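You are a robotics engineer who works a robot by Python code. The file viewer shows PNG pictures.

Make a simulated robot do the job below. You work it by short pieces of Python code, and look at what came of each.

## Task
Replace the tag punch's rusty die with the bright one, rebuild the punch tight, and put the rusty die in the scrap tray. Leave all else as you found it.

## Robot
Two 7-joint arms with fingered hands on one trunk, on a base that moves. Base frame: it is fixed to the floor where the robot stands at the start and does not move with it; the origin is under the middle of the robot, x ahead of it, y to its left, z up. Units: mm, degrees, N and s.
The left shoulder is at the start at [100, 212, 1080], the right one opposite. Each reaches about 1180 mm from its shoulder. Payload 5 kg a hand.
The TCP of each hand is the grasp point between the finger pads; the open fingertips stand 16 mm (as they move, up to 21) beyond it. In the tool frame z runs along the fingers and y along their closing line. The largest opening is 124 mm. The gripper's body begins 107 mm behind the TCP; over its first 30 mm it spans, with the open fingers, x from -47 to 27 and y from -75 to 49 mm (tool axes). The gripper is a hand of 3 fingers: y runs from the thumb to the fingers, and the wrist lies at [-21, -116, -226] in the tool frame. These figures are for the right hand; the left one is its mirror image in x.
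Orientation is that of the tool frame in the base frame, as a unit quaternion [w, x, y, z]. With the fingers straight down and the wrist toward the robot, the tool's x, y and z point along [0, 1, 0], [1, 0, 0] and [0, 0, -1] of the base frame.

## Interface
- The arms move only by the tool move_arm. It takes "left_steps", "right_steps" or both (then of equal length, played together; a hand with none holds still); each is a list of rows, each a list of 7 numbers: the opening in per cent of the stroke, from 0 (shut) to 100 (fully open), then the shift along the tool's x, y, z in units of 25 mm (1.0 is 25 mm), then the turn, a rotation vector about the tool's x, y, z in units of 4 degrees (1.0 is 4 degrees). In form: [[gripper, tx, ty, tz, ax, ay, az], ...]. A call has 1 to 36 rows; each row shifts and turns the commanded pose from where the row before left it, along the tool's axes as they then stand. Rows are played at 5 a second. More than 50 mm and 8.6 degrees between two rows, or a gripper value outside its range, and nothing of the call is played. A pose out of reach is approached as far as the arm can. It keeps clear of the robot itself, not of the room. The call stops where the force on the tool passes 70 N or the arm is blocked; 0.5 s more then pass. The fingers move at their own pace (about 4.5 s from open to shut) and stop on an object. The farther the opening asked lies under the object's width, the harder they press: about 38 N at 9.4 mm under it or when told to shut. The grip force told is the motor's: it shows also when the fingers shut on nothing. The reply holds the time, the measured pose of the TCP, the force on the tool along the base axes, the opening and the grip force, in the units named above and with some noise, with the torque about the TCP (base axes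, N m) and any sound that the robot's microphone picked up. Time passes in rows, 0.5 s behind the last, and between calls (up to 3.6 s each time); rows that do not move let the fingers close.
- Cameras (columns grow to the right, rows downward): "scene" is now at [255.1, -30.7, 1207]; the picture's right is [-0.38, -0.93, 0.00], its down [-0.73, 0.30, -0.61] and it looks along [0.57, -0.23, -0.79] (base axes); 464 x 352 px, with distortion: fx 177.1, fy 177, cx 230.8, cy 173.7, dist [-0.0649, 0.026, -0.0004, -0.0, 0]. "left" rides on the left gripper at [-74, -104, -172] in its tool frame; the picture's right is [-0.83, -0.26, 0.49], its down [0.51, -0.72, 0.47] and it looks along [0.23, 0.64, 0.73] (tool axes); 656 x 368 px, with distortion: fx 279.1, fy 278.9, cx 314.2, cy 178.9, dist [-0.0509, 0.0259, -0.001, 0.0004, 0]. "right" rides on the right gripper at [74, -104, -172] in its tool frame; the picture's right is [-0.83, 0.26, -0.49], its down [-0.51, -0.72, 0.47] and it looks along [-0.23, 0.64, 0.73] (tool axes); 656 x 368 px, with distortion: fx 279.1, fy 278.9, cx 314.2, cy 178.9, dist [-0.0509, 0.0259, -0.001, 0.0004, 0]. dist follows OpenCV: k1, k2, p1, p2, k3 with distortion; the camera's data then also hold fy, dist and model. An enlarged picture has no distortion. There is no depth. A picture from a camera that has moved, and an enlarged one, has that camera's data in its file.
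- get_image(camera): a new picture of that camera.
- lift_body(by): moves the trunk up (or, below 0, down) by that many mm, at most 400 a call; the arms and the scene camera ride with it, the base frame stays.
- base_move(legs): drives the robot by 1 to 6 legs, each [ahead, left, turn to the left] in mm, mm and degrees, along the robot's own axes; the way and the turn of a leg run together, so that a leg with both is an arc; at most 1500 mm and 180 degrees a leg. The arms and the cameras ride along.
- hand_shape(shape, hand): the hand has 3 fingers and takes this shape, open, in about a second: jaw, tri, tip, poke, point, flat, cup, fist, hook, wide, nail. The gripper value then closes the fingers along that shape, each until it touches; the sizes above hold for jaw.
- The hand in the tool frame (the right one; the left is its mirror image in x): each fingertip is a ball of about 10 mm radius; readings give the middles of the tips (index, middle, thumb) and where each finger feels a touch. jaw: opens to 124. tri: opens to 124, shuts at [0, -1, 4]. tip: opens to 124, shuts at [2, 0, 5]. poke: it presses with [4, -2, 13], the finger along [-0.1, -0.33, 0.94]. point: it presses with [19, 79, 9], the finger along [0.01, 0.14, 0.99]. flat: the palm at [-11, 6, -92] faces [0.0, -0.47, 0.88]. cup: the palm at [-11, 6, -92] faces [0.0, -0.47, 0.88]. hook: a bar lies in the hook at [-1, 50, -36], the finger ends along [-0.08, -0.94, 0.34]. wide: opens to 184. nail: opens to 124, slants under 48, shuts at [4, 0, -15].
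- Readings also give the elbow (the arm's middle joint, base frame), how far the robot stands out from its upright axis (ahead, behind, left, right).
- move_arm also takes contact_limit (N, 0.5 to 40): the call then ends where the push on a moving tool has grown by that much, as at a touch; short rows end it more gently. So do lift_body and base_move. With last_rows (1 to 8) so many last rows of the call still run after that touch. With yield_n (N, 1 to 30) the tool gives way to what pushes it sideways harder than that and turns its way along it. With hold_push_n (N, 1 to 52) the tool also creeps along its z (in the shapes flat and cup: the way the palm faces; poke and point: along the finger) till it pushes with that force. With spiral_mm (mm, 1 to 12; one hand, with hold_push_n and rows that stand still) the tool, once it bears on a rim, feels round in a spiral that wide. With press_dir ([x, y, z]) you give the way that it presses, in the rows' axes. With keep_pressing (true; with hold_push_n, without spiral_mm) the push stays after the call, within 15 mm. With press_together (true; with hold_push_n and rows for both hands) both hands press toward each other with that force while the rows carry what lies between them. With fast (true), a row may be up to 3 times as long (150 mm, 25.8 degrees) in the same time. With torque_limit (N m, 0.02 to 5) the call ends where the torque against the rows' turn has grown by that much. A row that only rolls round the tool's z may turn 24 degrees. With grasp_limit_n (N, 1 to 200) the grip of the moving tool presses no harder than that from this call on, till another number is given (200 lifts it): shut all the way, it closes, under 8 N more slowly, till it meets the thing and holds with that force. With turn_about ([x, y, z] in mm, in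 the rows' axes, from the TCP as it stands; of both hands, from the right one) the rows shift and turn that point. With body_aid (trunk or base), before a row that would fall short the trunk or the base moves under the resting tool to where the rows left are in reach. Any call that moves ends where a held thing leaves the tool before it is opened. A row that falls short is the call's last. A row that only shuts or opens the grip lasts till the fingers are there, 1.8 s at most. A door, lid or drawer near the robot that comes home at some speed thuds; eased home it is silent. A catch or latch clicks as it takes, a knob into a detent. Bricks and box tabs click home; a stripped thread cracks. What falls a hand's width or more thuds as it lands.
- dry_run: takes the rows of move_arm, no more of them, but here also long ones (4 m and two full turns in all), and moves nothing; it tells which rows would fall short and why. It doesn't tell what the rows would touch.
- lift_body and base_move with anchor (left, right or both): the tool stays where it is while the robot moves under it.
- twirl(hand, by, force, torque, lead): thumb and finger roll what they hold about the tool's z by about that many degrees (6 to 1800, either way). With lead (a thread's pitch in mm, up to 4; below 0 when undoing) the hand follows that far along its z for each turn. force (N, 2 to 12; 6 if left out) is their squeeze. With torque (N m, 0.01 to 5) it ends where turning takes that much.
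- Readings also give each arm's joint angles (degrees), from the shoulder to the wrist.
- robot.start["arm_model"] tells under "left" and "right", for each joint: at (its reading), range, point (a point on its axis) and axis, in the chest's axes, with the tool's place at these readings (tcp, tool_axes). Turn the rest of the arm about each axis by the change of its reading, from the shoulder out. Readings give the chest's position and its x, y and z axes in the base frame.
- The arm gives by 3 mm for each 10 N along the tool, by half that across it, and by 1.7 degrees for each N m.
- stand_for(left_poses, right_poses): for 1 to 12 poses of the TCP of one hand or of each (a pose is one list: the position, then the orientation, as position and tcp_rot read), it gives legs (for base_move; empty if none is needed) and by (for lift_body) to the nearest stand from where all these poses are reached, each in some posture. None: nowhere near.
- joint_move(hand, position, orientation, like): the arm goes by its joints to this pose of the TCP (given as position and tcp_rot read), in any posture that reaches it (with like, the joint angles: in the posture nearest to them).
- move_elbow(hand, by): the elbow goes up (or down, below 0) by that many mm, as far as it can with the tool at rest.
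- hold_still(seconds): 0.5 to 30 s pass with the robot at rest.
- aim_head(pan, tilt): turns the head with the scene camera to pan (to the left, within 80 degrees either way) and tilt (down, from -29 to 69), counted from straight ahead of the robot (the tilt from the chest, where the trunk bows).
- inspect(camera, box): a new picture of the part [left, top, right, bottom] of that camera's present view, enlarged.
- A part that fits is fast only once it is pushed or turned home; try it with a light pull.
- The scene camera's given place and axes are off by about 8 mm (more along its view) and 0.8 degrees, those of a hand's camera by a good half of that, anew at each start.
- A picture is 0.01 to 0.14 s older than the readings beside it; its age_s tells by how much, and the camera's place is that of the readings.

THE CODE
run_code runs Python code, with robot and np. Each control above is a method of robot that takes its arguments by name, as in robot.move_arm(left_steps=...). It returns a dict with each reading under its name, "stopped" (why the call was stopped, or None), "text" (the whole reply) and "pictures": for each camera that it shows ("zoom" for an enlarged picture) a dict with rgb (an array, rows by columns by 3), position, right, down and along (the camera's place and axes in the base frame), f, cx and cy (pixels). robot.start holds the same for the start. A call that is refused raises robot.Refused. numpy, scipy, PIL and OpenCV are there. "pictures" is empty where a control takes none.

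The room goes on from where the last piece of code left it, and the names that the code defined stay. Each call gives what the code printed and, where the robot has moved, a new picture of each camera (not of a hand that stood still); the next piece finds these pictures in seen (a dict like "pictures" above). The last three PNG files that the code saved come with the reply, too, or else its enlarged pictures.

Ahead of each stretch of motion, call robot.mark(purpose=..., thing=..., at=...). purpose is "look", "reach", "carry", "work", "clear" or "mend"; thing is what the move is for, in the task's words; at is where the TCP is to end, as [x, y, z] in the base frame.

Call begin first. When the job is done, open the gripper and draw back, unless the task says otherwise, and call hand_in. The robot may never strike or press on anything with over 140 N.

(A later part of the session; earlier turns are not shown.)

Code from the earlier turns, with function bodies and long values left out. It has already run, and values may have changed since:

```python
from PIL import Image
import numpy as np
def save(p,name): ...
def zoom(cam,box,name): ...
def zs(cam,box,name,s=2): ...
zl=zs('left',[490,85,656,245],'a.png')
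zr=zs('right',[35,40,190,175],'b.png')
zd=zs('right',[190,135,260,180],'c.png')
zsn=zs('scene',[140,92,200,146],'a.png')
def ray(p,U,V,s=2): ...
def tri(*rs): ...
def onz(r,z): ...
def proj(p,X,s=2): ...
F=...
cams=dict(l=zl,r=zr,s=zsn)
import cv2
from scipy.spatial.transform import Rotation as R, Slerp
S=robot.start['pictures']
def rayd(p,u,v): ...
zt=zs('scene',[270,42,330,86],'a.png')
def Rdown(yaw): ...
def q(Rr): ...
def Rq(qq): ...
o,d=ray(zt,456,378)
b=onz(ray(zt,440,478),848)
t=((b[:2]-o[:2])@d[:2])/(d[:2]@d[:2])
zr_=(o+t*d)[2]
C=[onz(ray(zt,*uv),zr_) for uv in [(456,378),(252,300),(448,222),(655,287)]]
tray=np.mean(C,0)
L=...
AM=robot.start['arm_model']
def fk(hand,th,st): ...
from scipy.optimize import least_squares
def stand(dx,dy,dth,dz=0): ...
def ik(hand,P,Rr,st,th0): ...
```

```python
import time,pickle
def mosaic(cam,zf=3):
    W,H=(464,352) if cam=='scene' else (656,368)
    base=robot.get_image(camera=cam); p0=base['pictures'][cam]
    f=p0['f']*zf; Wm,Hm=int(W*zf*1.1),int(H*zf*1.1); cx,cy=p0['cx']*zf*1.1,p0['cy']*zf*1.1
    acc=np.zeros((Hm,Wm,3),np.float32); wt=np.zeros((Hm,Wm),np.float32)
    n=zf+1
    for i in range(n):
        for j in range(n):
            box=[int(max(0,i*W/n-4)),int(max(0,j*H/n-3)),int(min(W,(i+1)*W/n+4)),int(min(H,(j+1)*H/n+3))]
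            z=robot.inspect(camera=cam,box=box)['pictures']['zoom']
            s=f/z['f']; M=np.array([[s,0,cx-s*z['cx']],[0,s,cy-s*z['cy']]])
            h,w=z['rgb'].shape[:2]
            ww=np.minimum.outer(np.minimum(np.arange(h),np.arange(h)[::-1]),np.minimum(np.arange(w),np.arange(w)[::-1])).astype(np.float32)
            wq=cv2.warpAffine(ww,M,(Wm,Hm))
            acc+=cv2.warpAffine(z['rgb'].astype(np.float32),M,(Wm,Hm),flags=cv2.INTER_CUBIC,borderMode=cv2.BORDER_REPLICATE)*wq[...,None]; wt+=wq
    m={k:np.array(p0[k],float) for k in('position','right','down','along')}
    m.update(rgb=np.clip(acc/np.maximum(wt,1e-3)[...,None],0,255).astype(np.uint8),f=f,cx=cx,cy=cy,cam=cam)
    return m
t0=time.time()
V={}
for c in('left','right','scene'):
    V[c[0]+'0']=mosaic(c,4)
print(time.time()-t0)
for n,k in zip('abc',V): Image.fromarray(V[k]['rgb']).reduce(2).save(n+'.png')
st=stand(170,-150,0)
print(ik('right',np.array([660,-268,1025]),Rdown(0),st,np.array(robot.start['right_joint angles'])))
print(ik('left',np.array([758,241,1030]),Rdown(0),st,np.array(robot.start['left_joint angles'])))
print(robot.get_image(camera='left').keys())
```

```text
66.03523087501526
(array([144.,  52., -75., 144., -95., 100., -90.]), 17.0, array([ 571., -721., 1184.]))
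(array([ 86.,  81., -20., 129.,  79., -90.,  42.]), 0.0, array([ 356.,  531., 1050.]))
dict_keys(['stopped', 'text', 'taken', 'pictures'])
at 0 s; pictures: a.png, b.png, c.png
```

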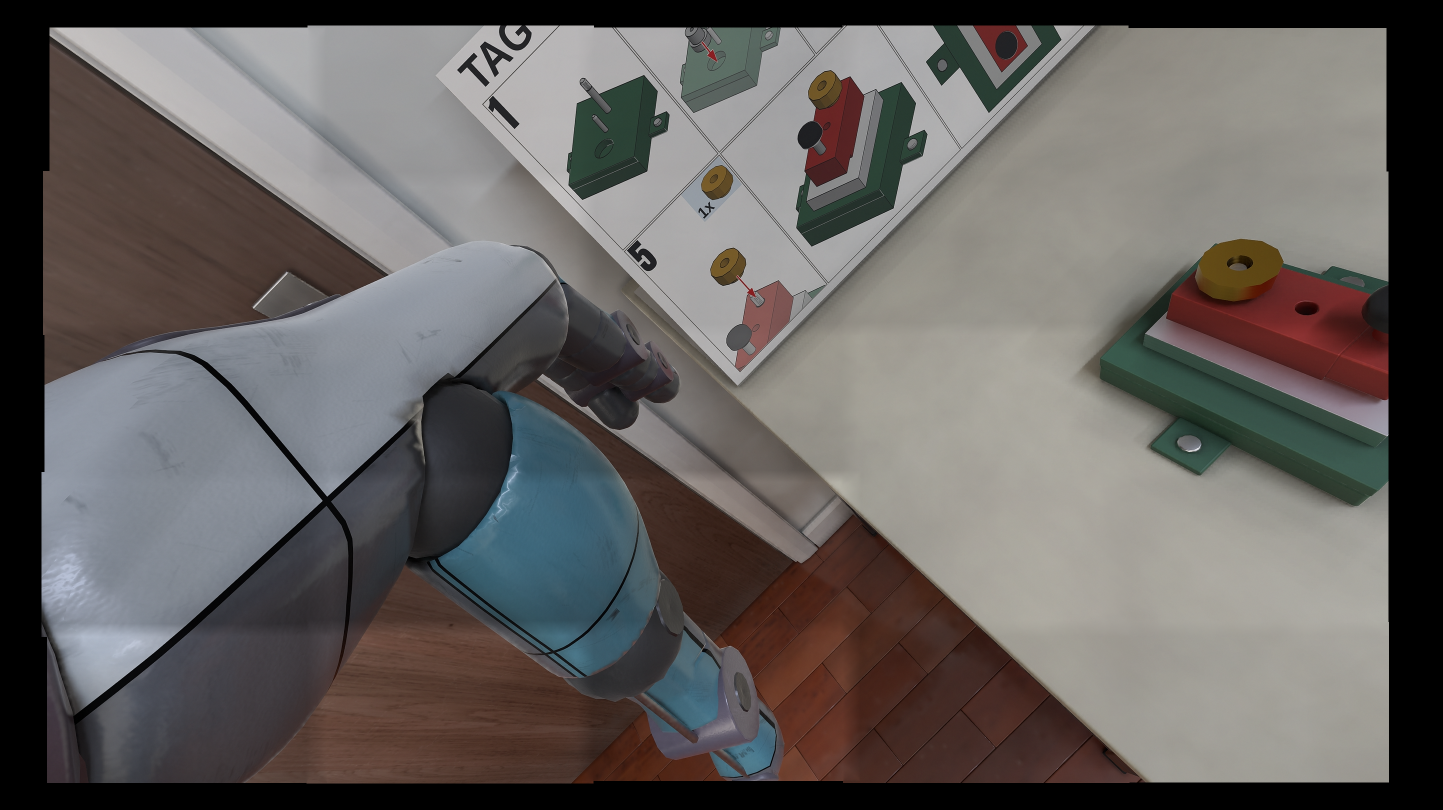

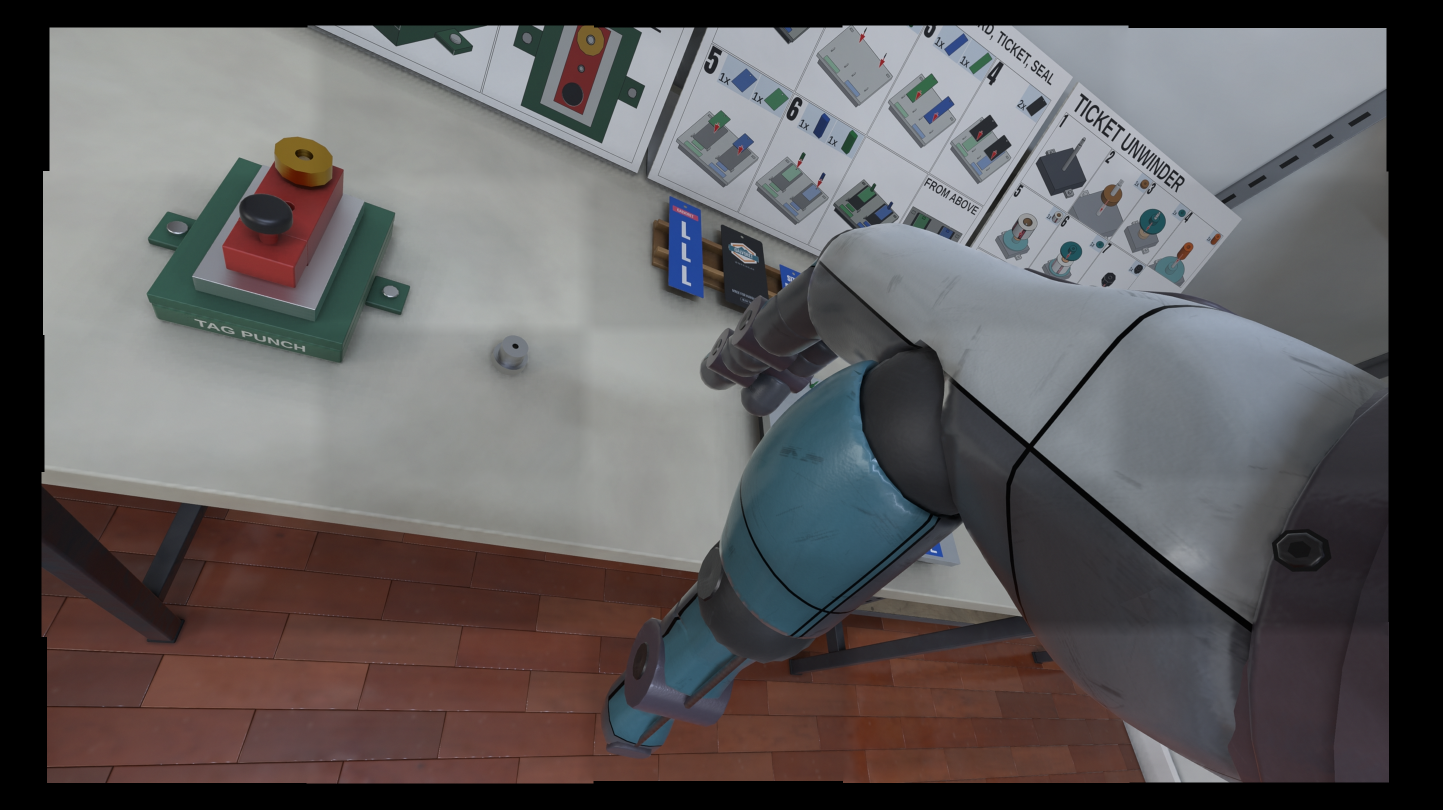

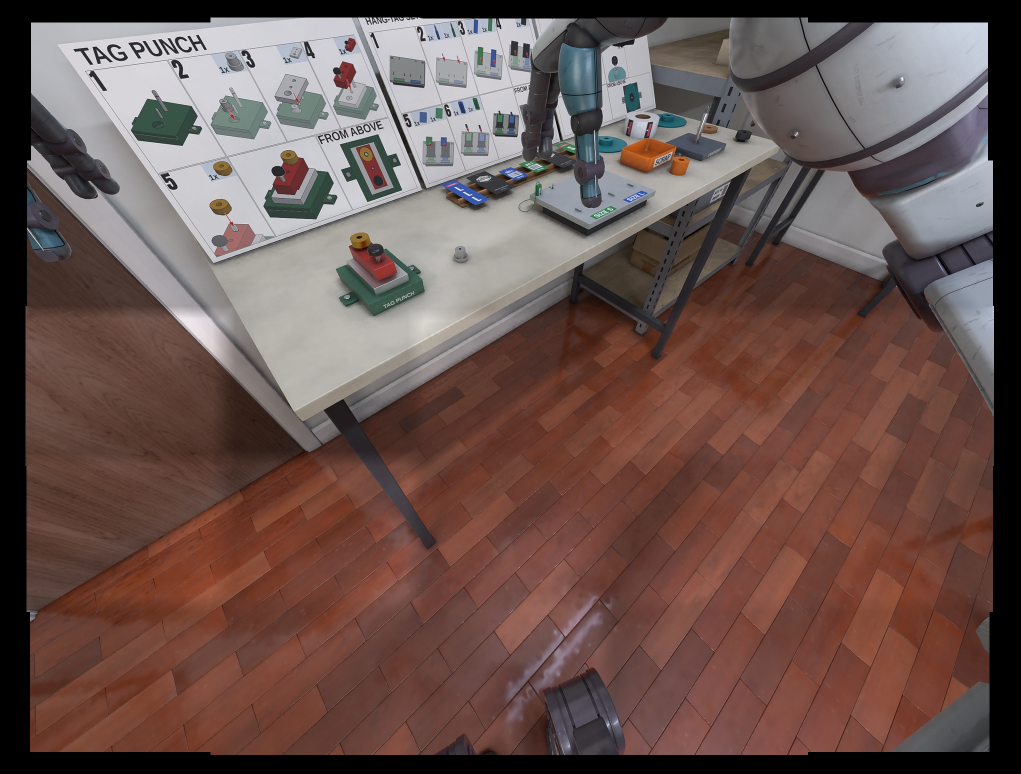

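```python
last=robot.start; LOG=[robot.start]
def upd(r,show=('left','right')):
    global last
    last=r; LOG.append({k:v for k,v in r.items() if k!='pictures'}|{'cams':{c:{k:v for k,v in p.items() if k!='rgb'} for c,p in r['pictures'].items()}})
    print('stopped:',r['stopped'],'t',r['clock'])
    for h in show:
        M=Rq(r[h+'_tcp_rot']).as_matrix()
        print(' ',h,r[h+'_position'],'yaw %.1f'%np.degrees(np.arctan2(M[1,1],M[0,1])),'z',M[:,2].round(3),'F',r[h+'_force'],'T',r[h+'_ft_torque'],'op',r[h+'_opening'],'gf',r[h+'_grasp_force'],'tips',np.array(r[h+'_fingertips']).tolist())
    for k in r:
        if k not in robot.start: print('  *',k,r[k])
    return r
def pose(h): return np.array(last[h+'_position'],float),Rq(last[h+'_tcp_rot'])
def rows_from(P0,R0,Ps,Rs,gs):
    out=[]
    for P,Rr,g in zip(Ps,Rs,gs):
        out.append([float(g)]+(R0.inv().apply(P-P0)/25).tolist()+(np.degrees((R0.inv()*Rr).as_rotvec())/4).tolist()); P0,R0=P,Rr
    return out
def path(h,wps,R1,g,step=30,rstep=6.5,blend=25,start=None,rwin=(0,1),n=None,g0=None):
    P0,R0=start or pose(h)
    W=[P0]+[np.array(w,float) for w in wps]
    pts=[W[0]]
    for i in range(1,len(W)-1):
        a,b,c=W[i-1:i+2]; la,lc=np.linalg.norm(a-b),np.linalg.norm(c-b)
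        p=b+(a-b)/la*min(blend,la/2); qn=b+(c-b)/lc*min(blend,lc/2)
        pts+=[(1-t)**2*p+2*t*(1-t)*b+t*t*qn for t in np.linspace(0,1,12)]
    pts=np.array(pts+[W[-1]]); s=np.r_[0,np.cumsum(np.linalg.norm(np.diff(pts,axis=0),axis=1))]
    ang=np.degrees((R0.inv()*R1).magnitude())/(rwin[1]-rwin[0])
    if n is None: n=int(np.ceil(max(s[-1]/step,ang/rstep)))+2
    w=np.minimum(1,np.minimum(np.arange(1,n+1),np.arange(n,0,-1))/3); t=np.cumsum(w)/w.sum()
    Ps=np.array([np.interp(t*s[-1],s,pts[:,k]) for k in range(3)]).T
    Rs=Slerp([0,1],R.concatenate([R0,R1]))(np.clip((t-rwin[0])/(rwin[1]-rwin[0]),0,1))
    gs=[g]*n if g0 is None else g0+(g-g0)*t
    return rows_from(P0,R0,Ps,Rs,gs)
def go(h,wps,R1,g,kw={},**k):
    return upd(robot.move_arm(**{h+'_steps':path(h,wps,R1,g,**k)},**kw),(h,))
YL=-71.4
rows=path('left',[[797,-8,985]],Rdown(YL),55)
print(robot.dry_run(left_steps=rows)['text'])
robot.mark(purpose='reach',thing='nut of the tag punch',at=[797,-8,985])
upd(robot.hand_shape(shape='tip',hand='left'),('left',))
r=go('left',[[797,-8,985]],Rdown(YL),55)
print(r['text'])
```

```text
every row is in reach
left fingertips at the last pose, as now bent (base frame): [[811.0, -78.0, 981.0], [835.0, -70.0, 980.0], [774.0, 60.0, 983.0]]
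stopped: None t 0.9
  left [758.0, 241.0, 1029.8] yaw 0.0 z [ 0.  0. -1.] F [-0.4, -0.6, -0.7] T [0.0, 0.02, 0.01] op 119.2 gf 0.0 tips [[-0.8, 67.5, 4.2], [13.0, -4.0, -51.2], [0.9, -71.4, 2.2]]
stopped: None t 3.9
  left [798.7, -9.7, 984.2] yaw -71.6 z [ 0.002  0.002 -1.   ] F [-1.0, 1.0, 0.6] T [0.01, 0.05, 0.0] op 67.7 gf 0.1 tips [[0.4, 44.9, 5.4], [13.3, -3.5, -56.5], [0.8, -45.4, 3.2]]
  * left joints allow a turn about the tool's z of [140.0, -210.0]
clock: 3.9
left_position: [798.7, -9.7, 984.2]
left_tcp_rot: [-0.001, 0.987, 0.16, 0.001]
left_force: [-1.0, 1.0, 0.6]
left_ft_torque: [0.01, 0.05, 0.0]
left_opening: 67.7
left_grasp_force: 0.1
left_shape: tip
left_fingertips: [[0.4, 44.9, 5.4], [13.3, -3.5, -56.5], [0.8, -45.4, 3.2]]
left_joint angles: [105.2, 20.6, -39.6, 90.2, 76.2, -94.6, -15.8]
left_elbow: [536.2, 357.1, 942.8]
right_position: [660.6, -268.0, 1025.4]
right_tcp_rot: [0.0, 0.707, 0.707, 0.0]
right_force: [0.4, -0.5, -0.4]
right_ft_torque: [-0.02, -0.01, -0.01]
right_opening: 123.5
right_grasp_force: 0.0
right_shape: jaw
right_fingertips: [[9.3, 71.2, 4.1], [-15.3, 72.6, 5.1], [-0.6, -72.7, 1.3]]
right_joint angles: [101.5, 56.7, -34.5, 126.2, -115.1, 105.2, -129.5]
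right_elbow: [367.2, -604.6, 989.8]
left joints allow a turn about the tool's z of: [140.0, -210.0]
trunk travel left (down, up): [-269.0, 295.0]
robot x, y, heading: [-0.4, -0.8, 0.2]
stands out: [846.0, 298.0, 451.0, 696.0]
chest position: [82.8, -1.2, 1092.5]
chest axes: [[0.8045, 0.0001, -0.5939], [0.0, 1.0, 0.0001], [0.5939, -0.0001, 0.8045]]
head pan, tilt: [-22.1, 52.1]
at 4 s; pictures: scene, left
```

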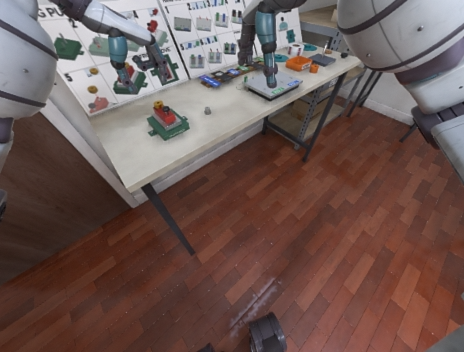

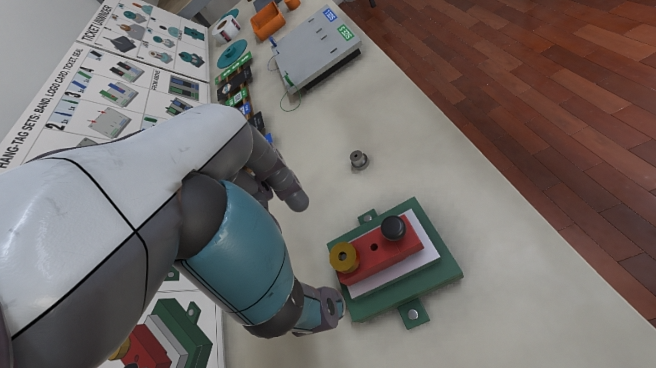

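```python
V['l1']=mosaic('left',4)
V['r1']=mosaic('right',4)
def mount(p,P,Rr):
    return Rr.inv().apply(p['position']-P).round(2), Rr.inv().apply(np.array([p['right'],p['down'],p['along']])).round(4)
print(mount(V['l0'],robot.start['left_position'],Rq(robot.start['left_tcp_rot'])))
print(mount(V['l1'],*pose('left')))
print(mount(seen['left'],*pose('left')))
print(V['r0']['position'],V['r1']['position'])
def crop(v,X,half,name,size=1100):
    # crop about 3D point X, half size in mm; returns a virtual camera
    c=proj(v,X,1); z=(np.array(X)-v['position'])@v['along']; hp=half*v['f']/z; s=size/(2*hp)
    M=np.array([[s,0,size/2-s*c[0]],[0,s,size/2-s*c[1]]])
    o=dict(v); o.update(rgb=cv2.warpAffine(v['rgb'],M,(size,size),flags=cv2.INTER_CUBIC),f=v['f']*s,cx=s*v['cx']+M[0,2],cy=s*v['cy']+M[1,2])
    if name: save(o,name)
    return o
cl1=crop(V['l1'],[772,-24,880],80,'a.png')
Image.fromarray(V['l1']['rgb']).reduce(2).save('b.png')
Image.fromarray(V['r1']['rgb']).reduce(2).save('c.png')
```

```text
(array([ -73.7, -104.9, -171.2]), array([[-0.8305, -0.2627,  0.4911],
       [ 0.5071, -0.7215,  0.4716],
       [ 0.2305,  0.6407,  0.7324]]))
(array([ -74.84, -105.76, -173.6 ]), array([[-0.8304, -0.2631,  0.491 ],
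       [ 0.5067, -0.7231,  0.4695],
       [ 0.2317,  0.6387,  0.7338]]))
(array([ -74.84, -105.76, -173.6 ]), array([[-0.8304, -0.2631,  0.491 ],
       [ 0.5067, -0.7231,  0.4695],
       [ 0.2317,  0.6387,  0.7338]]))
[ 555.9 -195.5 1196.2] [ 556.1 -195.4 1196.1]
at 4 s; pictures: a.png, b.png, c.png
```

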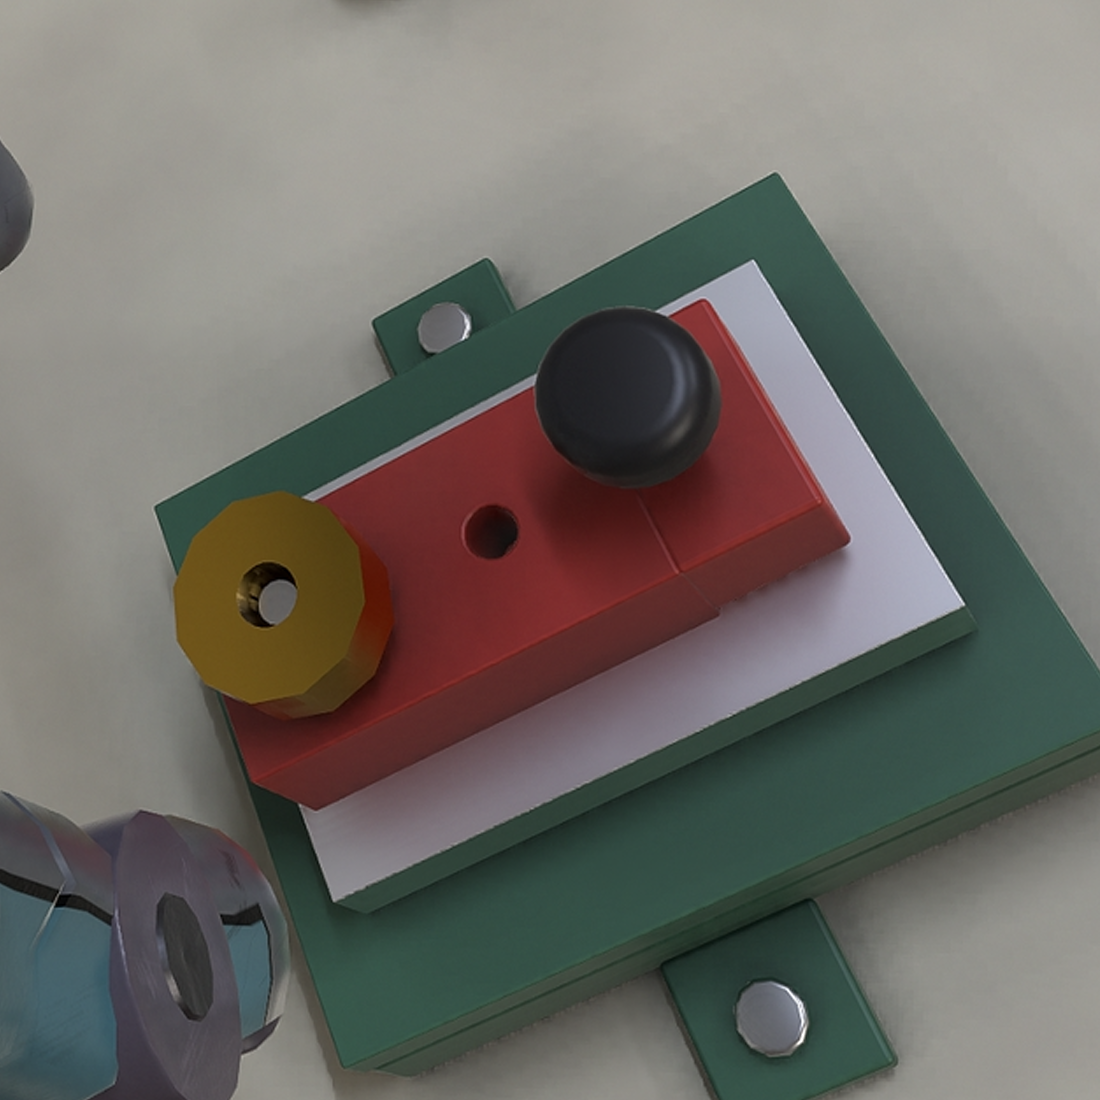

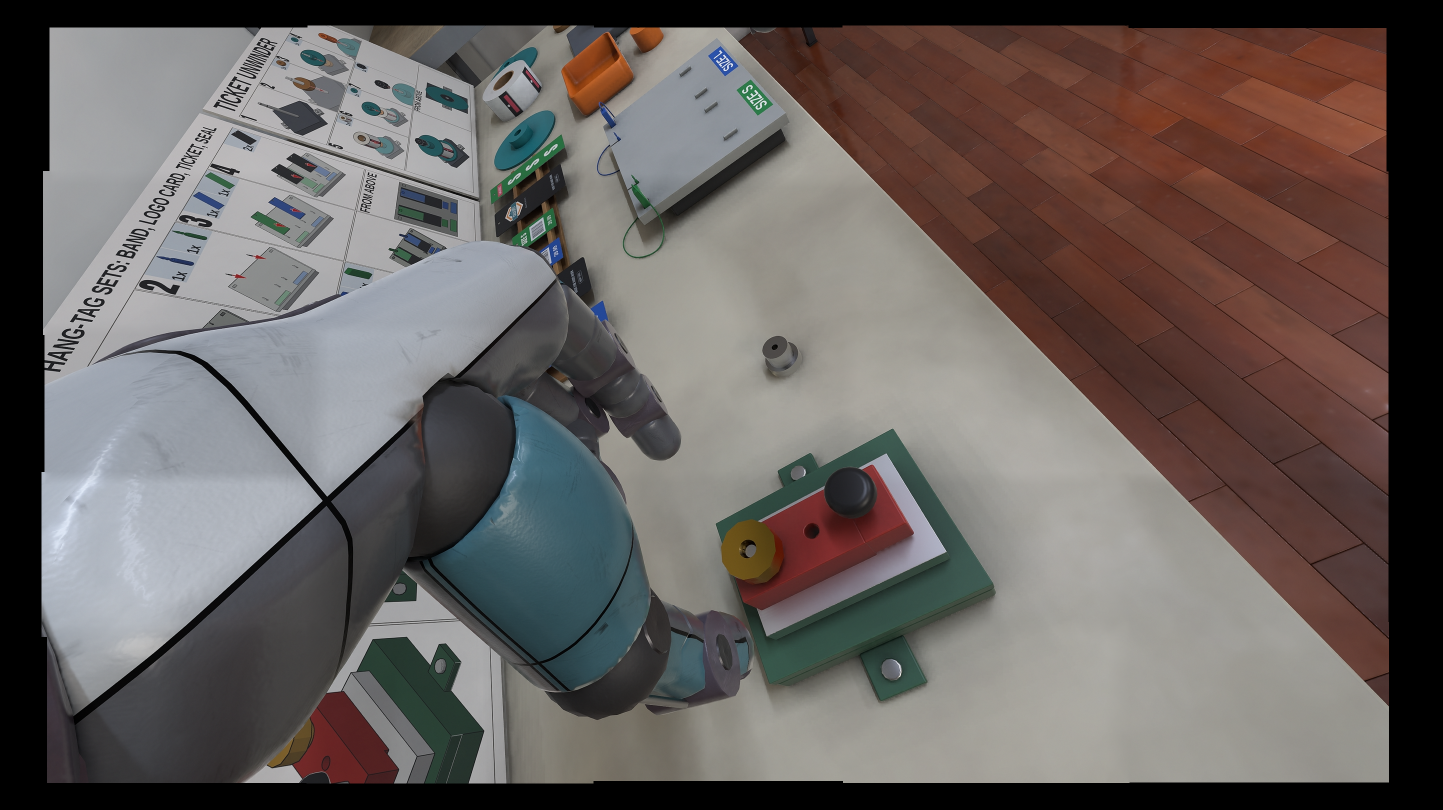

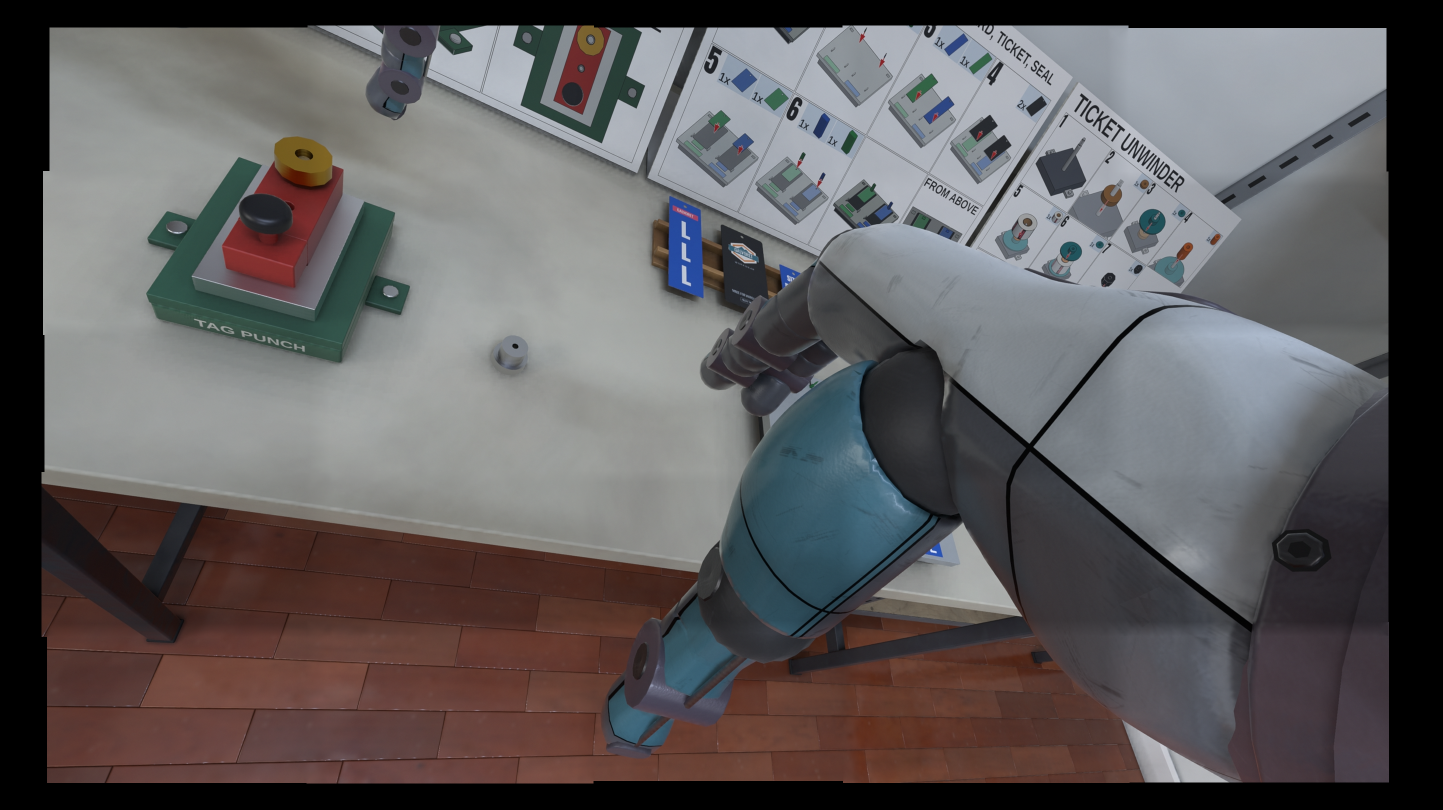

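```python
a,_=tri(ray(V['l0'],437*2,75*2,1),ray(V['s0'],58*2,44*2,1)); b,_=tri(ray(V['l0'],738*2,385*2,1),ray(V['s0'],215*2,263*2,1)); c,_=tri(ray(V['r0'],638*2,173*2,1),ray(V['s0'],421*2,190*2,1))
print(a,b,c)
e1=(c-b)/np.linalg.norm(c-b); e2=(a-b)-((a-b)@e1)*e1; e2/=np.linalg.norm(e2); print(e1,e2)
PL={'poster':(b-20*e1+320*e2,e1,-e2,1250,340,0.4),
    'table':(np.array([1250,250,868.]),np.array([0,-1.,0]),np.array([-1.,0,0]),1150,700,0.4),
    'floor':(np.array([1300,700,0.]),np.array([0,-1.,0]),np.array([-1.,0,0]),2200,1300,1.2)}
def rect(v,pl):
    o,ex,ey,w,h,res=pl
    Rc=np.array([v['right'],v['down'],v['along']]);K=np.array([[v['f'],0,v['cx']],[0,v['f'],v['cy']],[0,0,1]])
    H=K@Rc@np.array([ex*res,ey*res,o-v['position']]).T
    sz=(int(w/res),int(h/res))
    im=cv2.warpPerspective(v['rgb'],H,sz,flags=cv2.INTER_CUBIC|cv2.WARP_INVERSE_MAP)
    xx,yy=np.meshgrid(np.arange(sz[0]),np.arange(sz[1])); im[(H[2,0]*xx+H[2,1]*yy+H[2,2])<=0]=0
    return im,H
sift=cv2.SIFT_create(contrastThreshold=0.015)
KP={}
def feats(k):
    for n,pl in PL.items():
        im,H=rect(V[k],pl); g=cv2.cvtColor(im,cv2.COLOR_RGB2GRAY)
        mask=cv2.erode((g>0).astype(np.uint8),np.ones((15,15)))
        g=cv2.GaussianBlur(g,(0,0),1.2)
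        if n=='floor': g=np.clip(g.astype(float)*2.2,0,255).astype(np.uint8)
        kp=sift.detect(g,mask)
        seenp=set();kk=[]
        for p in kp:
            if p.pt in seenp or p.size>16: continue
            seenp.add(p.pt); p.angle=0; kk.append(p)
        if len(kk)<3: KP[k,n]=None; continue
        kk,de=sift.compute(g,kk); xy=np.array([p.pt for p in kk]); h=np.c_[xy,np.ones(len(xy))]@H.T
        KP[k,n]=(xy*pl[5],de,h[:,:2]/h[:,2:])
MT={}
def match(k1,k2):
    out=[];cnt=[]
    for n in PL:
        A,B=KP[k1,n],KP[k2,n]
        if A is None or B is None: cnt.append(0);continue
        ms=cv2.BFMatcher().knnMatch(A[1],B[1],k=2); c0=len(out)
        for m,m2 in ms:
            if m.distance<0.65*m2.distance and m.distance<200 and np.linalg.norm(A[0][m.queryIdx]-B[0][m.trainIdx])<(70 if n=='floor' else 35):
                out.append(np.r_[A[2][m.queryIdx],B[2][m.trainIdx],list(PL).index(n)])
        cnt.append(len(out)-c0)
    print(k1,k2,cnt)
    if out: MT[k1,k2]=np.array(out)
import itertools
ks=['l0','l1','r0','s0']
for k in ks: feats(k)
for k1,k2 in itertools.combinations(ks,2): match(k1,k2)
Image.fromarray(np.vstack([rect(V[k],PL['poster'])[0] for k in ks])).reduce(3).save('a.png')
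```

```text
[1096.3  288.4 1110. ] [940.9 235.8 851.9] [1102.  -164.6  840.5]
[ 0.37313734 -0.92740031 -0.0264045 ] [0.50522697 0.17924216 0.84416702]
l0 l1 [19, 23, 0]
l0 r0 [7, 0, 0]
l0 s0 [188, 1, 8]
l1 r0 [31, 2, 0]
l1 s0 [27, 16, 58]
r0 s0 [130, 34, 6]
at 4 s; pictures: a.png
```

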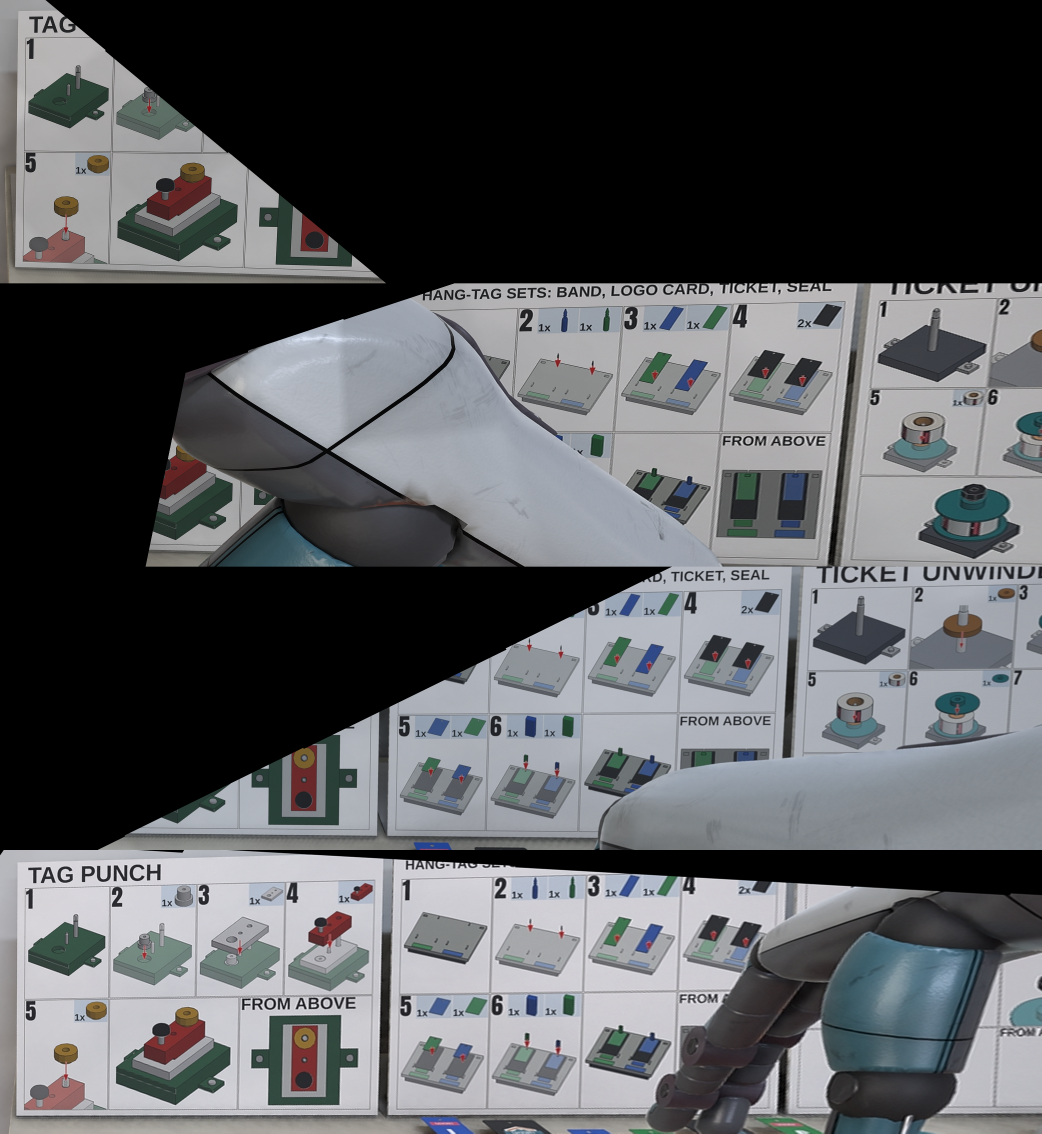

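```python
eu=np.array([np.cos(np.radians(18.6)),np.sin(np.radians(18.6)),0]); ev=np.array([-eu[1],eu[0],0]); ez=np.array([0,0,1.])
e2=eu*np.sin(np.radians(30))+ez*np.cos(np.radians(30))
PL['poster']=(np.array([940,236,851.])+20*ev+320*e2,-ev,-e2,1250,340,0.4)
for k in ks: feats(k)
for k1,k2 in itertools.combinations(ks,2): match(k1,k2)
OBS={}
def addobs(name,k,p,U,Vv,s=1):
    o,d=ray(p,U,Vv,s); OBS.setdefault(name,{})[k]=proj(V[k],V[k]['position']+d*300,1)
for n,v in F.items():
    for c_,uv in v.items():
        if (n,c_)!=('hole','r'): addobs(n,c_+'0',cams[c_],*uv,2)
for n,uv in dict(nut=(267,595),boltL=(771,1017),boltR=(444,326),baseBR=(154,507),baseFR=(777,172),baseBL=(346,1067),plateFR=(754,260),plateFL=(964,604),plateBL=(334,903),headBL=(254,783),headFL=(822,499),headFR=(705,298),hole=(490,531)).items(): addobs(n,'l1',cl1,*uv)
addobs('die','r0',zd,689,337,2); addobs('die','l1',V['l1'],774.5,347,0.5)
CAL={c:np.zeros(6) for c in('left','right','scene')}; DV={}
def corr(v,cam=None,x=None):
    x=CAL[cam or v['cam']] if x is None else x
    B=np.array([v['right'],v['down'],v['along']]).T
    B2=B@R.from_rotvec(np.radians(x[3:])).as_matrix()
    o=dict(v);o.update(position=v['position']+B@x[:3],right=B2[:,0],down=B2[:,1],along=B2[:,2]);return o
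def dirs(v,uv):
    d=v['along']+np.outer((uv[:,0]-v['cx'])/v['f'],v['right'])+np.outer((uv[:,1]-v['cy'])/v['f'],v['down']);return d/np.linalg.norm(d,axis=1)[:,None]
def tri_(rs):
    A=np.zeros((3,3));b=np.zeros(3)
    for o,d in rs: M=np.eye(3)-np.outer(d,d);A+=M;b+=M@o
    return np.linalg.solve(A,b)
PTS={}
def BA(ks,sp=0.3,sr=0.03,verbose=True):
    cs=list(CAL)
    def views(x): return {k:corr(V[k],x=x[6*cs.index(V[k]['cam']):][:6]+x[21+6*i:][:6]) for i,k in enumerate(ks)}
    def res(x,det=False):
        W=views(x);out=[];info={}
        yw,tl=np.radians(18.6+x[18]),np.radians(30+x[19]); npl=np.array([np.cos(yw)*np.cos(tl),np.sin(yw)*np.cos(tl),-np.sin(tl)]); dpl=npl@[940,236,851.]+x[20]
        for (k1,k2),m in MT.items():
            if k1 not in W or k2 not in W: continue
            a,b=W[k1],W[k2]; d1,d2=dirs(a,m[:,:2]),dirs(b,m[:,2:4]); t=b['position']-a['position']
            n1,n2=np.cross(t,d1),np.cross(t,d2)
            e=(n1*d2).sum(1)/np.sqrt((n1**2).sum(1)+(n2**2).sum(1))/0.0006
            info[k1,k2]=np.median(abs(e)).round(2)
            es=[e]
            for idx,n_,d_ in((2,ez,0),(0,npl,dpl)):
                s=m[:,4]==idx
                X=a['position']+d1[s]*((d_-a['position']@n_)/(d1[s]@n_))[:,None]; dd=X-b['position']; dd/=np.linalg.norm(dd,axis=1)[:,None]
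                e_=(np.cross(dd,d2[s])*n1[s]).sum(1)/np.linalg.norm(n1[s],axis=1)/0.0015
                if idx==0: e_=e_*((X[:,1]>-130)*1.0)
                es.append(e_)
            e=np.concatenate(es); out.append(np.sign(e)*np.sqrt(np.log1p(e*e)))
        for n,ob in OBS.items():
            rs=[(W[k]['position'],dirs(W[k],np.array([uv]))[0]) for k,uv in ob.items() if k in W]
            if len(rs)<2: continue
            X=tri_(rs); e=np.concatenate([np.cross((X-o)/np.linalg.norm(X-o),d) for o,d in rs])/0.0005
            out.append(np.sign(e)*2*np.sqrt(np.log1p(e*e/4)))
            if det: PTS[n]=X; info[n]=(X.round(1),abs(e).max().round(1))
        for i,c_ in enumerate(cs): out.append(x[6*i:6*i+6]/(np.array([5,5,8,.5,.5,.5])*(1 if c_=='scene' else .6)))
        out.append(x[18:21]/[3,5,20])
        out.append(x[21:]/np.tile([sp]*3+[sr]*3,len(ks)))
        return info if det else np.concatenate(out)
    x0=np.r_[np.concatenate([CAL[c_] for c_ in cs]),np.zeros(3+6*len(ks))]
    s=least_squares(res,x0,x_scale='jac',max_nfev=150)
    sd=np.sqrt(np.diag(np.linalg.inv(s.jac.T@s.jac)))
    for i,c_ in enumerate(cs): CAL[c_]=s.x[6*i:6*i+6]; print(c_,CAL[c_].round(2),'+-',sd[6*i:6*i+6].round(2))
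    print('poster',s.x[18:21].round(2),'cost',s.cost)
    for i,k in enumerate(ks): DV[k]=s.x[21+6*i:][:6]; print(k,DV[k].round(2))
    inf=res(s.x,True)
    if verbose:
        for k,v in inf.items(): print(k,v)
np.set_printoptions(suppress=True,linewidth=160)
BA(ks)
```

```text
l0 l1 [23, 23, 0]
l0 r0 [6, 0, 0]
l0 s0 [194, 1, 8]
l1 r0 [413, 2, 0]
l1 s0 [141, 16, 58]
r0 s0 [141, 34, 6]
left [ 0.89 -4.57  1.56 -0.09  0.14 -0.14] +- [1.3  1.16 1.65 0.1  0.09 0.14]
right [-1.72 -0.71 -4.18 -0.04 -0.12 -0.01] +- [1.67 1.13 1.9  0.11 0.1  0.14]
scene [ 3.94  4.33  3.76  0.32 -0.31  0.32] +- [1.22 1.32 2.36 0.05 0.12 0.15]
poster [ 0.02  0.04 -2.1 ] cost 199.21309288664904
l0 [0.07 0.03 0.13 0.02 0.01 0.02]
l1 [-0.06 -0.08 -0.13 -0.02 -0.01 -0.02]
r0 [-0.02 -0.01 -0.02 -0.   -0.   -0.  ]
s0 [ 0.01  0.02  0.01  0.   -0.    0.  ]
('l0', 'l1') 0.09
('l0', 'r0') 0.31
('l0', 's0') 0.15
('l1', 'r0') 0.14
('l1', 's0') 0.19
('r0', 's0') 0.2
nut (array([796.5, -14.1, 922.5]), np.float64(0.6))
boltL (array([754. ,  31.5, 857.7]), np.float64(0.6))
boltR (array([790.1, -76.7, 857.3]), np.float64(0.8))
baseBL (array([809.3,  37. , 873.2]), np.float64(0.5))
baseFL (array([701.6,   0.9, 873.3]), np.float64(0.5))
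baseFR (array([729.8, -84. , 873.1]), np.float64(0.4))
baseBR (array([838.1, -47.4, 873.1]), np.float64(1.1))
plateFL (array([716.2, -12.1, 885.3]), np.float64(0.6))
plateFR (array([733.7, -64.7, 885.2]), np.float64(1.0))
plateBL (array([804.6,  17.9, 884.7]), np.float64(2.0))
headBL (array([806.7,   5.6, 906.8]), np.float64(1.4))
headFL (array([727.8, -21.2, 907.2]), np.float64(2.0))
headFR (array([737.7, -50.4, 907.1]), np.float64(2.2))
hole (array([770.4, -23.3, 907. ]), np.float64(0.3))
die (array([ 794.1, -163.8,  869.5]), np.float64(0.2))
at 4 s; pictures: none, as the robot has not moved
```

```python
robot.mark(purpose='reach',thing='nut of the tag punch',at=[797,-9,985])
r=upd(robot.base_move(legs=[[165,-145,0]],anchor='left'))
print(r['text'])
```

```text
stopped: None t 8.9
  left [792.8, -9.7, 985.3] yaw -71.5 z [ 0.002  0.002 -1.   ] F [0.7, 0.5, 0.4] T [0.01, -0.02, 0.0] op 67.7 gf 0.0 tips [[0.4, 44.9, 5.4], [13.3, -3.5, -56.5], [0.8, -45.4, 3.2]]
  right [819.1, -415.8, 1025.9] yaw 0.0 z [ 0.  0. -1.] F [0.3, 0.3, 0.5] T [-0.02, -0.03, -0.01] op 123.5 gf 0.0 tips [[9.3, 71.2, 4.1], [-15.3, 72.6, 5.1], [-0.6, -72.7, 1.3]]
clock: 8.9
left_position: [792.8, -9.7, 985.3]
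left_tcp_rot: [-0.001, 0.987, 0.161, 0.001]
left_force: [0.7, 0.5, 0.4]
left_ft_torque: [0.01, -0.02, 0.0]
left_opening: 67.7
left_grasp_force: 0.0
left_shape: tip
left_fingertips: [[0.4, 44.9, 5.4], [13.3, -3.5, -56.5], [0.8, -45.4, 3.2]]
left_joint angles: [93.2, 40.7, -27.5, 118.5, 89.1, -98.5, -7.7]
left_elbow: [588.9, 364.2, 903.7]
right_position: [819.1, -415.8, 1025.9]
right_tcp_rot: [0.0, 0.707, 0.707, 0.0]
right_force: [0.3, 0.3, 0.5]
right_ft_torque: [-0.02, -0.03, -0.01]
right_opening: 123.5
right_grasp_force: 0.0
right_shape: jaw
right_fingertips: [[9.3, 71.2, 4.1], [-15.3, 72.6, 5.1], [-0.6, -72.7, 1.3]]
right_joint angles: [101.5, 56.7, -34.5, 126.2, -115.0, 105.2, -129.5]
right_elbow: [525.1, -751.1, 991.0]
trunk travel left (down, up): [-269.0, 294.0]
robot x, y, heading: [161.6, -146.8, 0.1]
stands out: [755.0, 298.0, 606.0, 696.0]
chest position: [244.1, -146.4, 1092.2]
chest axes: [[0.8046, -0.0008, -0.5938], [0.0007, 1.0, -0.0003], [0.5938, -0.0002, 0.8046]]
head pan, tilt: [-22.1, 52.1]
at 9 s; pictures: scene, right, left
```

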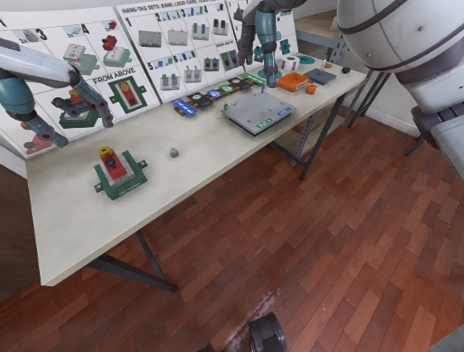

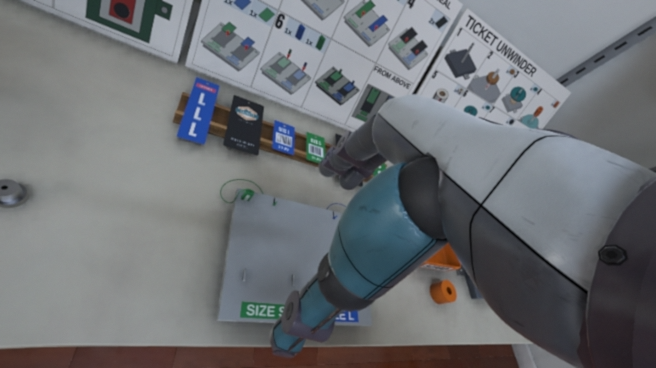

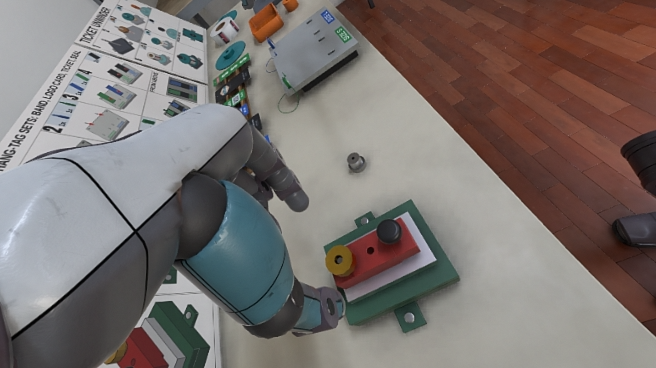

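```python
for c_ in('left','right','scene'): V[c_[0]+'2']=mosaic(c_,4)
new=['l2','r2','s2']
for k in new: feats(k)
ks=['l0','l1','r0','s0']+new
for k1,k2 in itertools.combinations(ks,2):
    if k2 in new and (k1,k2)!=('l1','l2'): match(k1,k2)
# carry the l1 features over to l2 by template matching
def track(n,ka,kb,hw=16):
    uv=OBS[n][ka]; g=proj(corr(V[kb]),PTS[n],1)
    T=cv2.getRectSubPix(V[ka]['rgb'],(2*hw+1,)*2,tuple(map(float,uv))); I=cv2.getRectSubPix(V[kb]['rgb'],(2*hw+41,)*2,tuple(map(float,g)))
    s=cv2.matchTemplate(I,T,cv2.TM_CCOEFF_NORMED); j,i=np.unravel_index(s.argmax(),s.shape)
    if s.max()<0.9 or min(i,j)==0 or max(i,j)==40: return
    sub=lambda a,b,c:(a-c)/(2*(a-2*b+c))
    d=np.array([i-20+sub(*s[j,i-1:i+2]),j-20+sub(*s[j-1:j+2,i])]); OBS[n][kb]=g+d; return d.round(1)
print({n:track(n,'l1','l2') for n in OBS if 'l1' in OBS[n]})
BA(ks)
print(mount(V['l2'],*pose('left'))); print(mount(V['r2'],*pose('right')))
cs2=crop(corr(V['s2']),[785,-15,930],110,'a.png')
```

```text
l0 l2 [19, 19, 0]
l0 r2 [2, 0, 0]
l0 s2 [35, 0, 0]
l1 r2 [328, 73, 0]
l1 s2 [332, 44, 79]
r0 l2 [386, 1, 0]
r0 r2 [609, 72, 2]
r0 s2 [265, 87, 18]
s0 l2 [163, 22, 63]
s0 r2 [168, 66, 0]
s0 s2 [566, 160, 184]
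l2 r2 [321, 58, 0]
l2 s2 [288, 39, 79]
r2 s2 [198, 59, 0]
{'nut': array([0.8, 3.3]), 'boltL': array([1.2, 2.8]), 'boltR': array([-0.4,  2.9]), 'baseBL': array([2.7, 3.9]), 'baseFR': array([-0.,  3.]), 'baseBR': array([-0.5,  2.9]), 'plateFL': array([0.2, 2.3]), 'plateFR': array([0.1, 3.2]), 'plateBL': array([-0.1,  3.1]), 'headBL': array([3.9, 4.8]), 'headFL': array([1.8, 3.5]), 'headFR': array([1.2, 2.3]), 'hole': array([0.5, 3.1]), 'die': array([-0.7,  3.3])}
left [ 0.37 -4.86  1.9  -0.06  0.2  -0.05] +- [0.82 0.76 1.05 0.05 0.05 0.06]
right [-1.2   0.29 -3.69 -0.   -0.11  0.02] +- [1.08 0.75 1.08 0.06 0.05 0.06]
scene [ 5.08  4.97  4.26  0.34 -0.38  0.36] +- [0.58 0.88 1.34 0.04 0.06 0.07]
poster [-0.12 -0.03 -0.67] cost 1158.3149529296675
l0 [ 0.02 -0.02  0.07  0.   -0.    0.01]
l1 [ 0.28  0.07 -0.04 -0.07 -0.07 -0.06]
r0 [ 0.1  -0.19  0.05 -0.   -0.03  0.01]
s0 [ 0.12  0.24 -0.01  0.01  0.01  0.  ]
l2 [-0.3  -0.11 -0.03  0.07  0.07  0.05]
r2 [-0.11  0.19 -0.06  0.    0.03 -0.01]
s2 [-0.1  -0.22  0.02 -0.01 -0.01 -0.  ]
('l0', 'l1') 0.13
('l0', 'r0') 0.28
('l0', 's0') 0.15
('l1', 'r0') 0.13
('l1', 's0') 0.17
('r0', 's0') 0.21
('l0', 'l2') 0.12
('l0', 'r2') 0.15
('l0', 's2') 0.26
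('l1', 'r2') 0.12
('l1', 's2') 0.15
('r0', 'l2') 0.14
('r0', 'r2') 0.09
('r0', 's2') 0.21
('s0', 'l2') 0.24
('s0', 'r2') 0.33
('s0', 's2') 0.21
('l2', 'r2') 0.15
('l2', 's2') 0.16
('r2', 's2') 0.18
nut (array([797.2, -14.6, 921.7]), np.float64(0.6))
boltL (array([754.5,  31.2, 856.7]), np.float64(0.5))
boltR (array([790.8, -77.3, 856.3]), np.float64(0.9))
baseBL (array([809.9,  36.7, 872.3]), np.float64(1.9))
baseFL (array([702.1,   0.5, 872.2]), np.float64(0.9))
baseFR (array([730.2, -84.5, 872. ]), np.float64(0.6))
baseBR (array([838.8, -47.9, 872.1]), np.float64(1.0))
plateFL (array([716.6, -12.5, 884.3]), np.float64(0.8))
plateFR (array([734.2, -65.2, 884.2]), np.float64(1.0))
plateBL (array([805.4,  17.5, 883.7]), np.float64(1.5))
headBL (array([807.1,   5.3, 906. ]), np.float64(3.3))
headFL (array([728.2, -21.7, 906.2]), np.float64(2.0))
headFR (array([738.1, -50.9, 906.2]), np.float64(2.8))
hole (array([770.9, -23.8, 906.2]), np.float64(0.3))
die (array([ 794.7, -164.5,  868.5]), np.float64(0.5))
(array([ -73.78, -103.08, -171.6 ]), array([[-0.8295, -0.2636,  0.4923],
       [ 0.5079, -0.7228,  0.4687],
       [ 0.2324,  0.6387,  0.7335]]))
(array([  73.2, -102. , -171. ]), array([[-0.8303,  0.2618, -0.4919],
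       [-0.507 , -0.721 ,  0.4722],
       [-0.2311,  0.6415,  0.7315]]))
at 9 s; pictures: a.png
```

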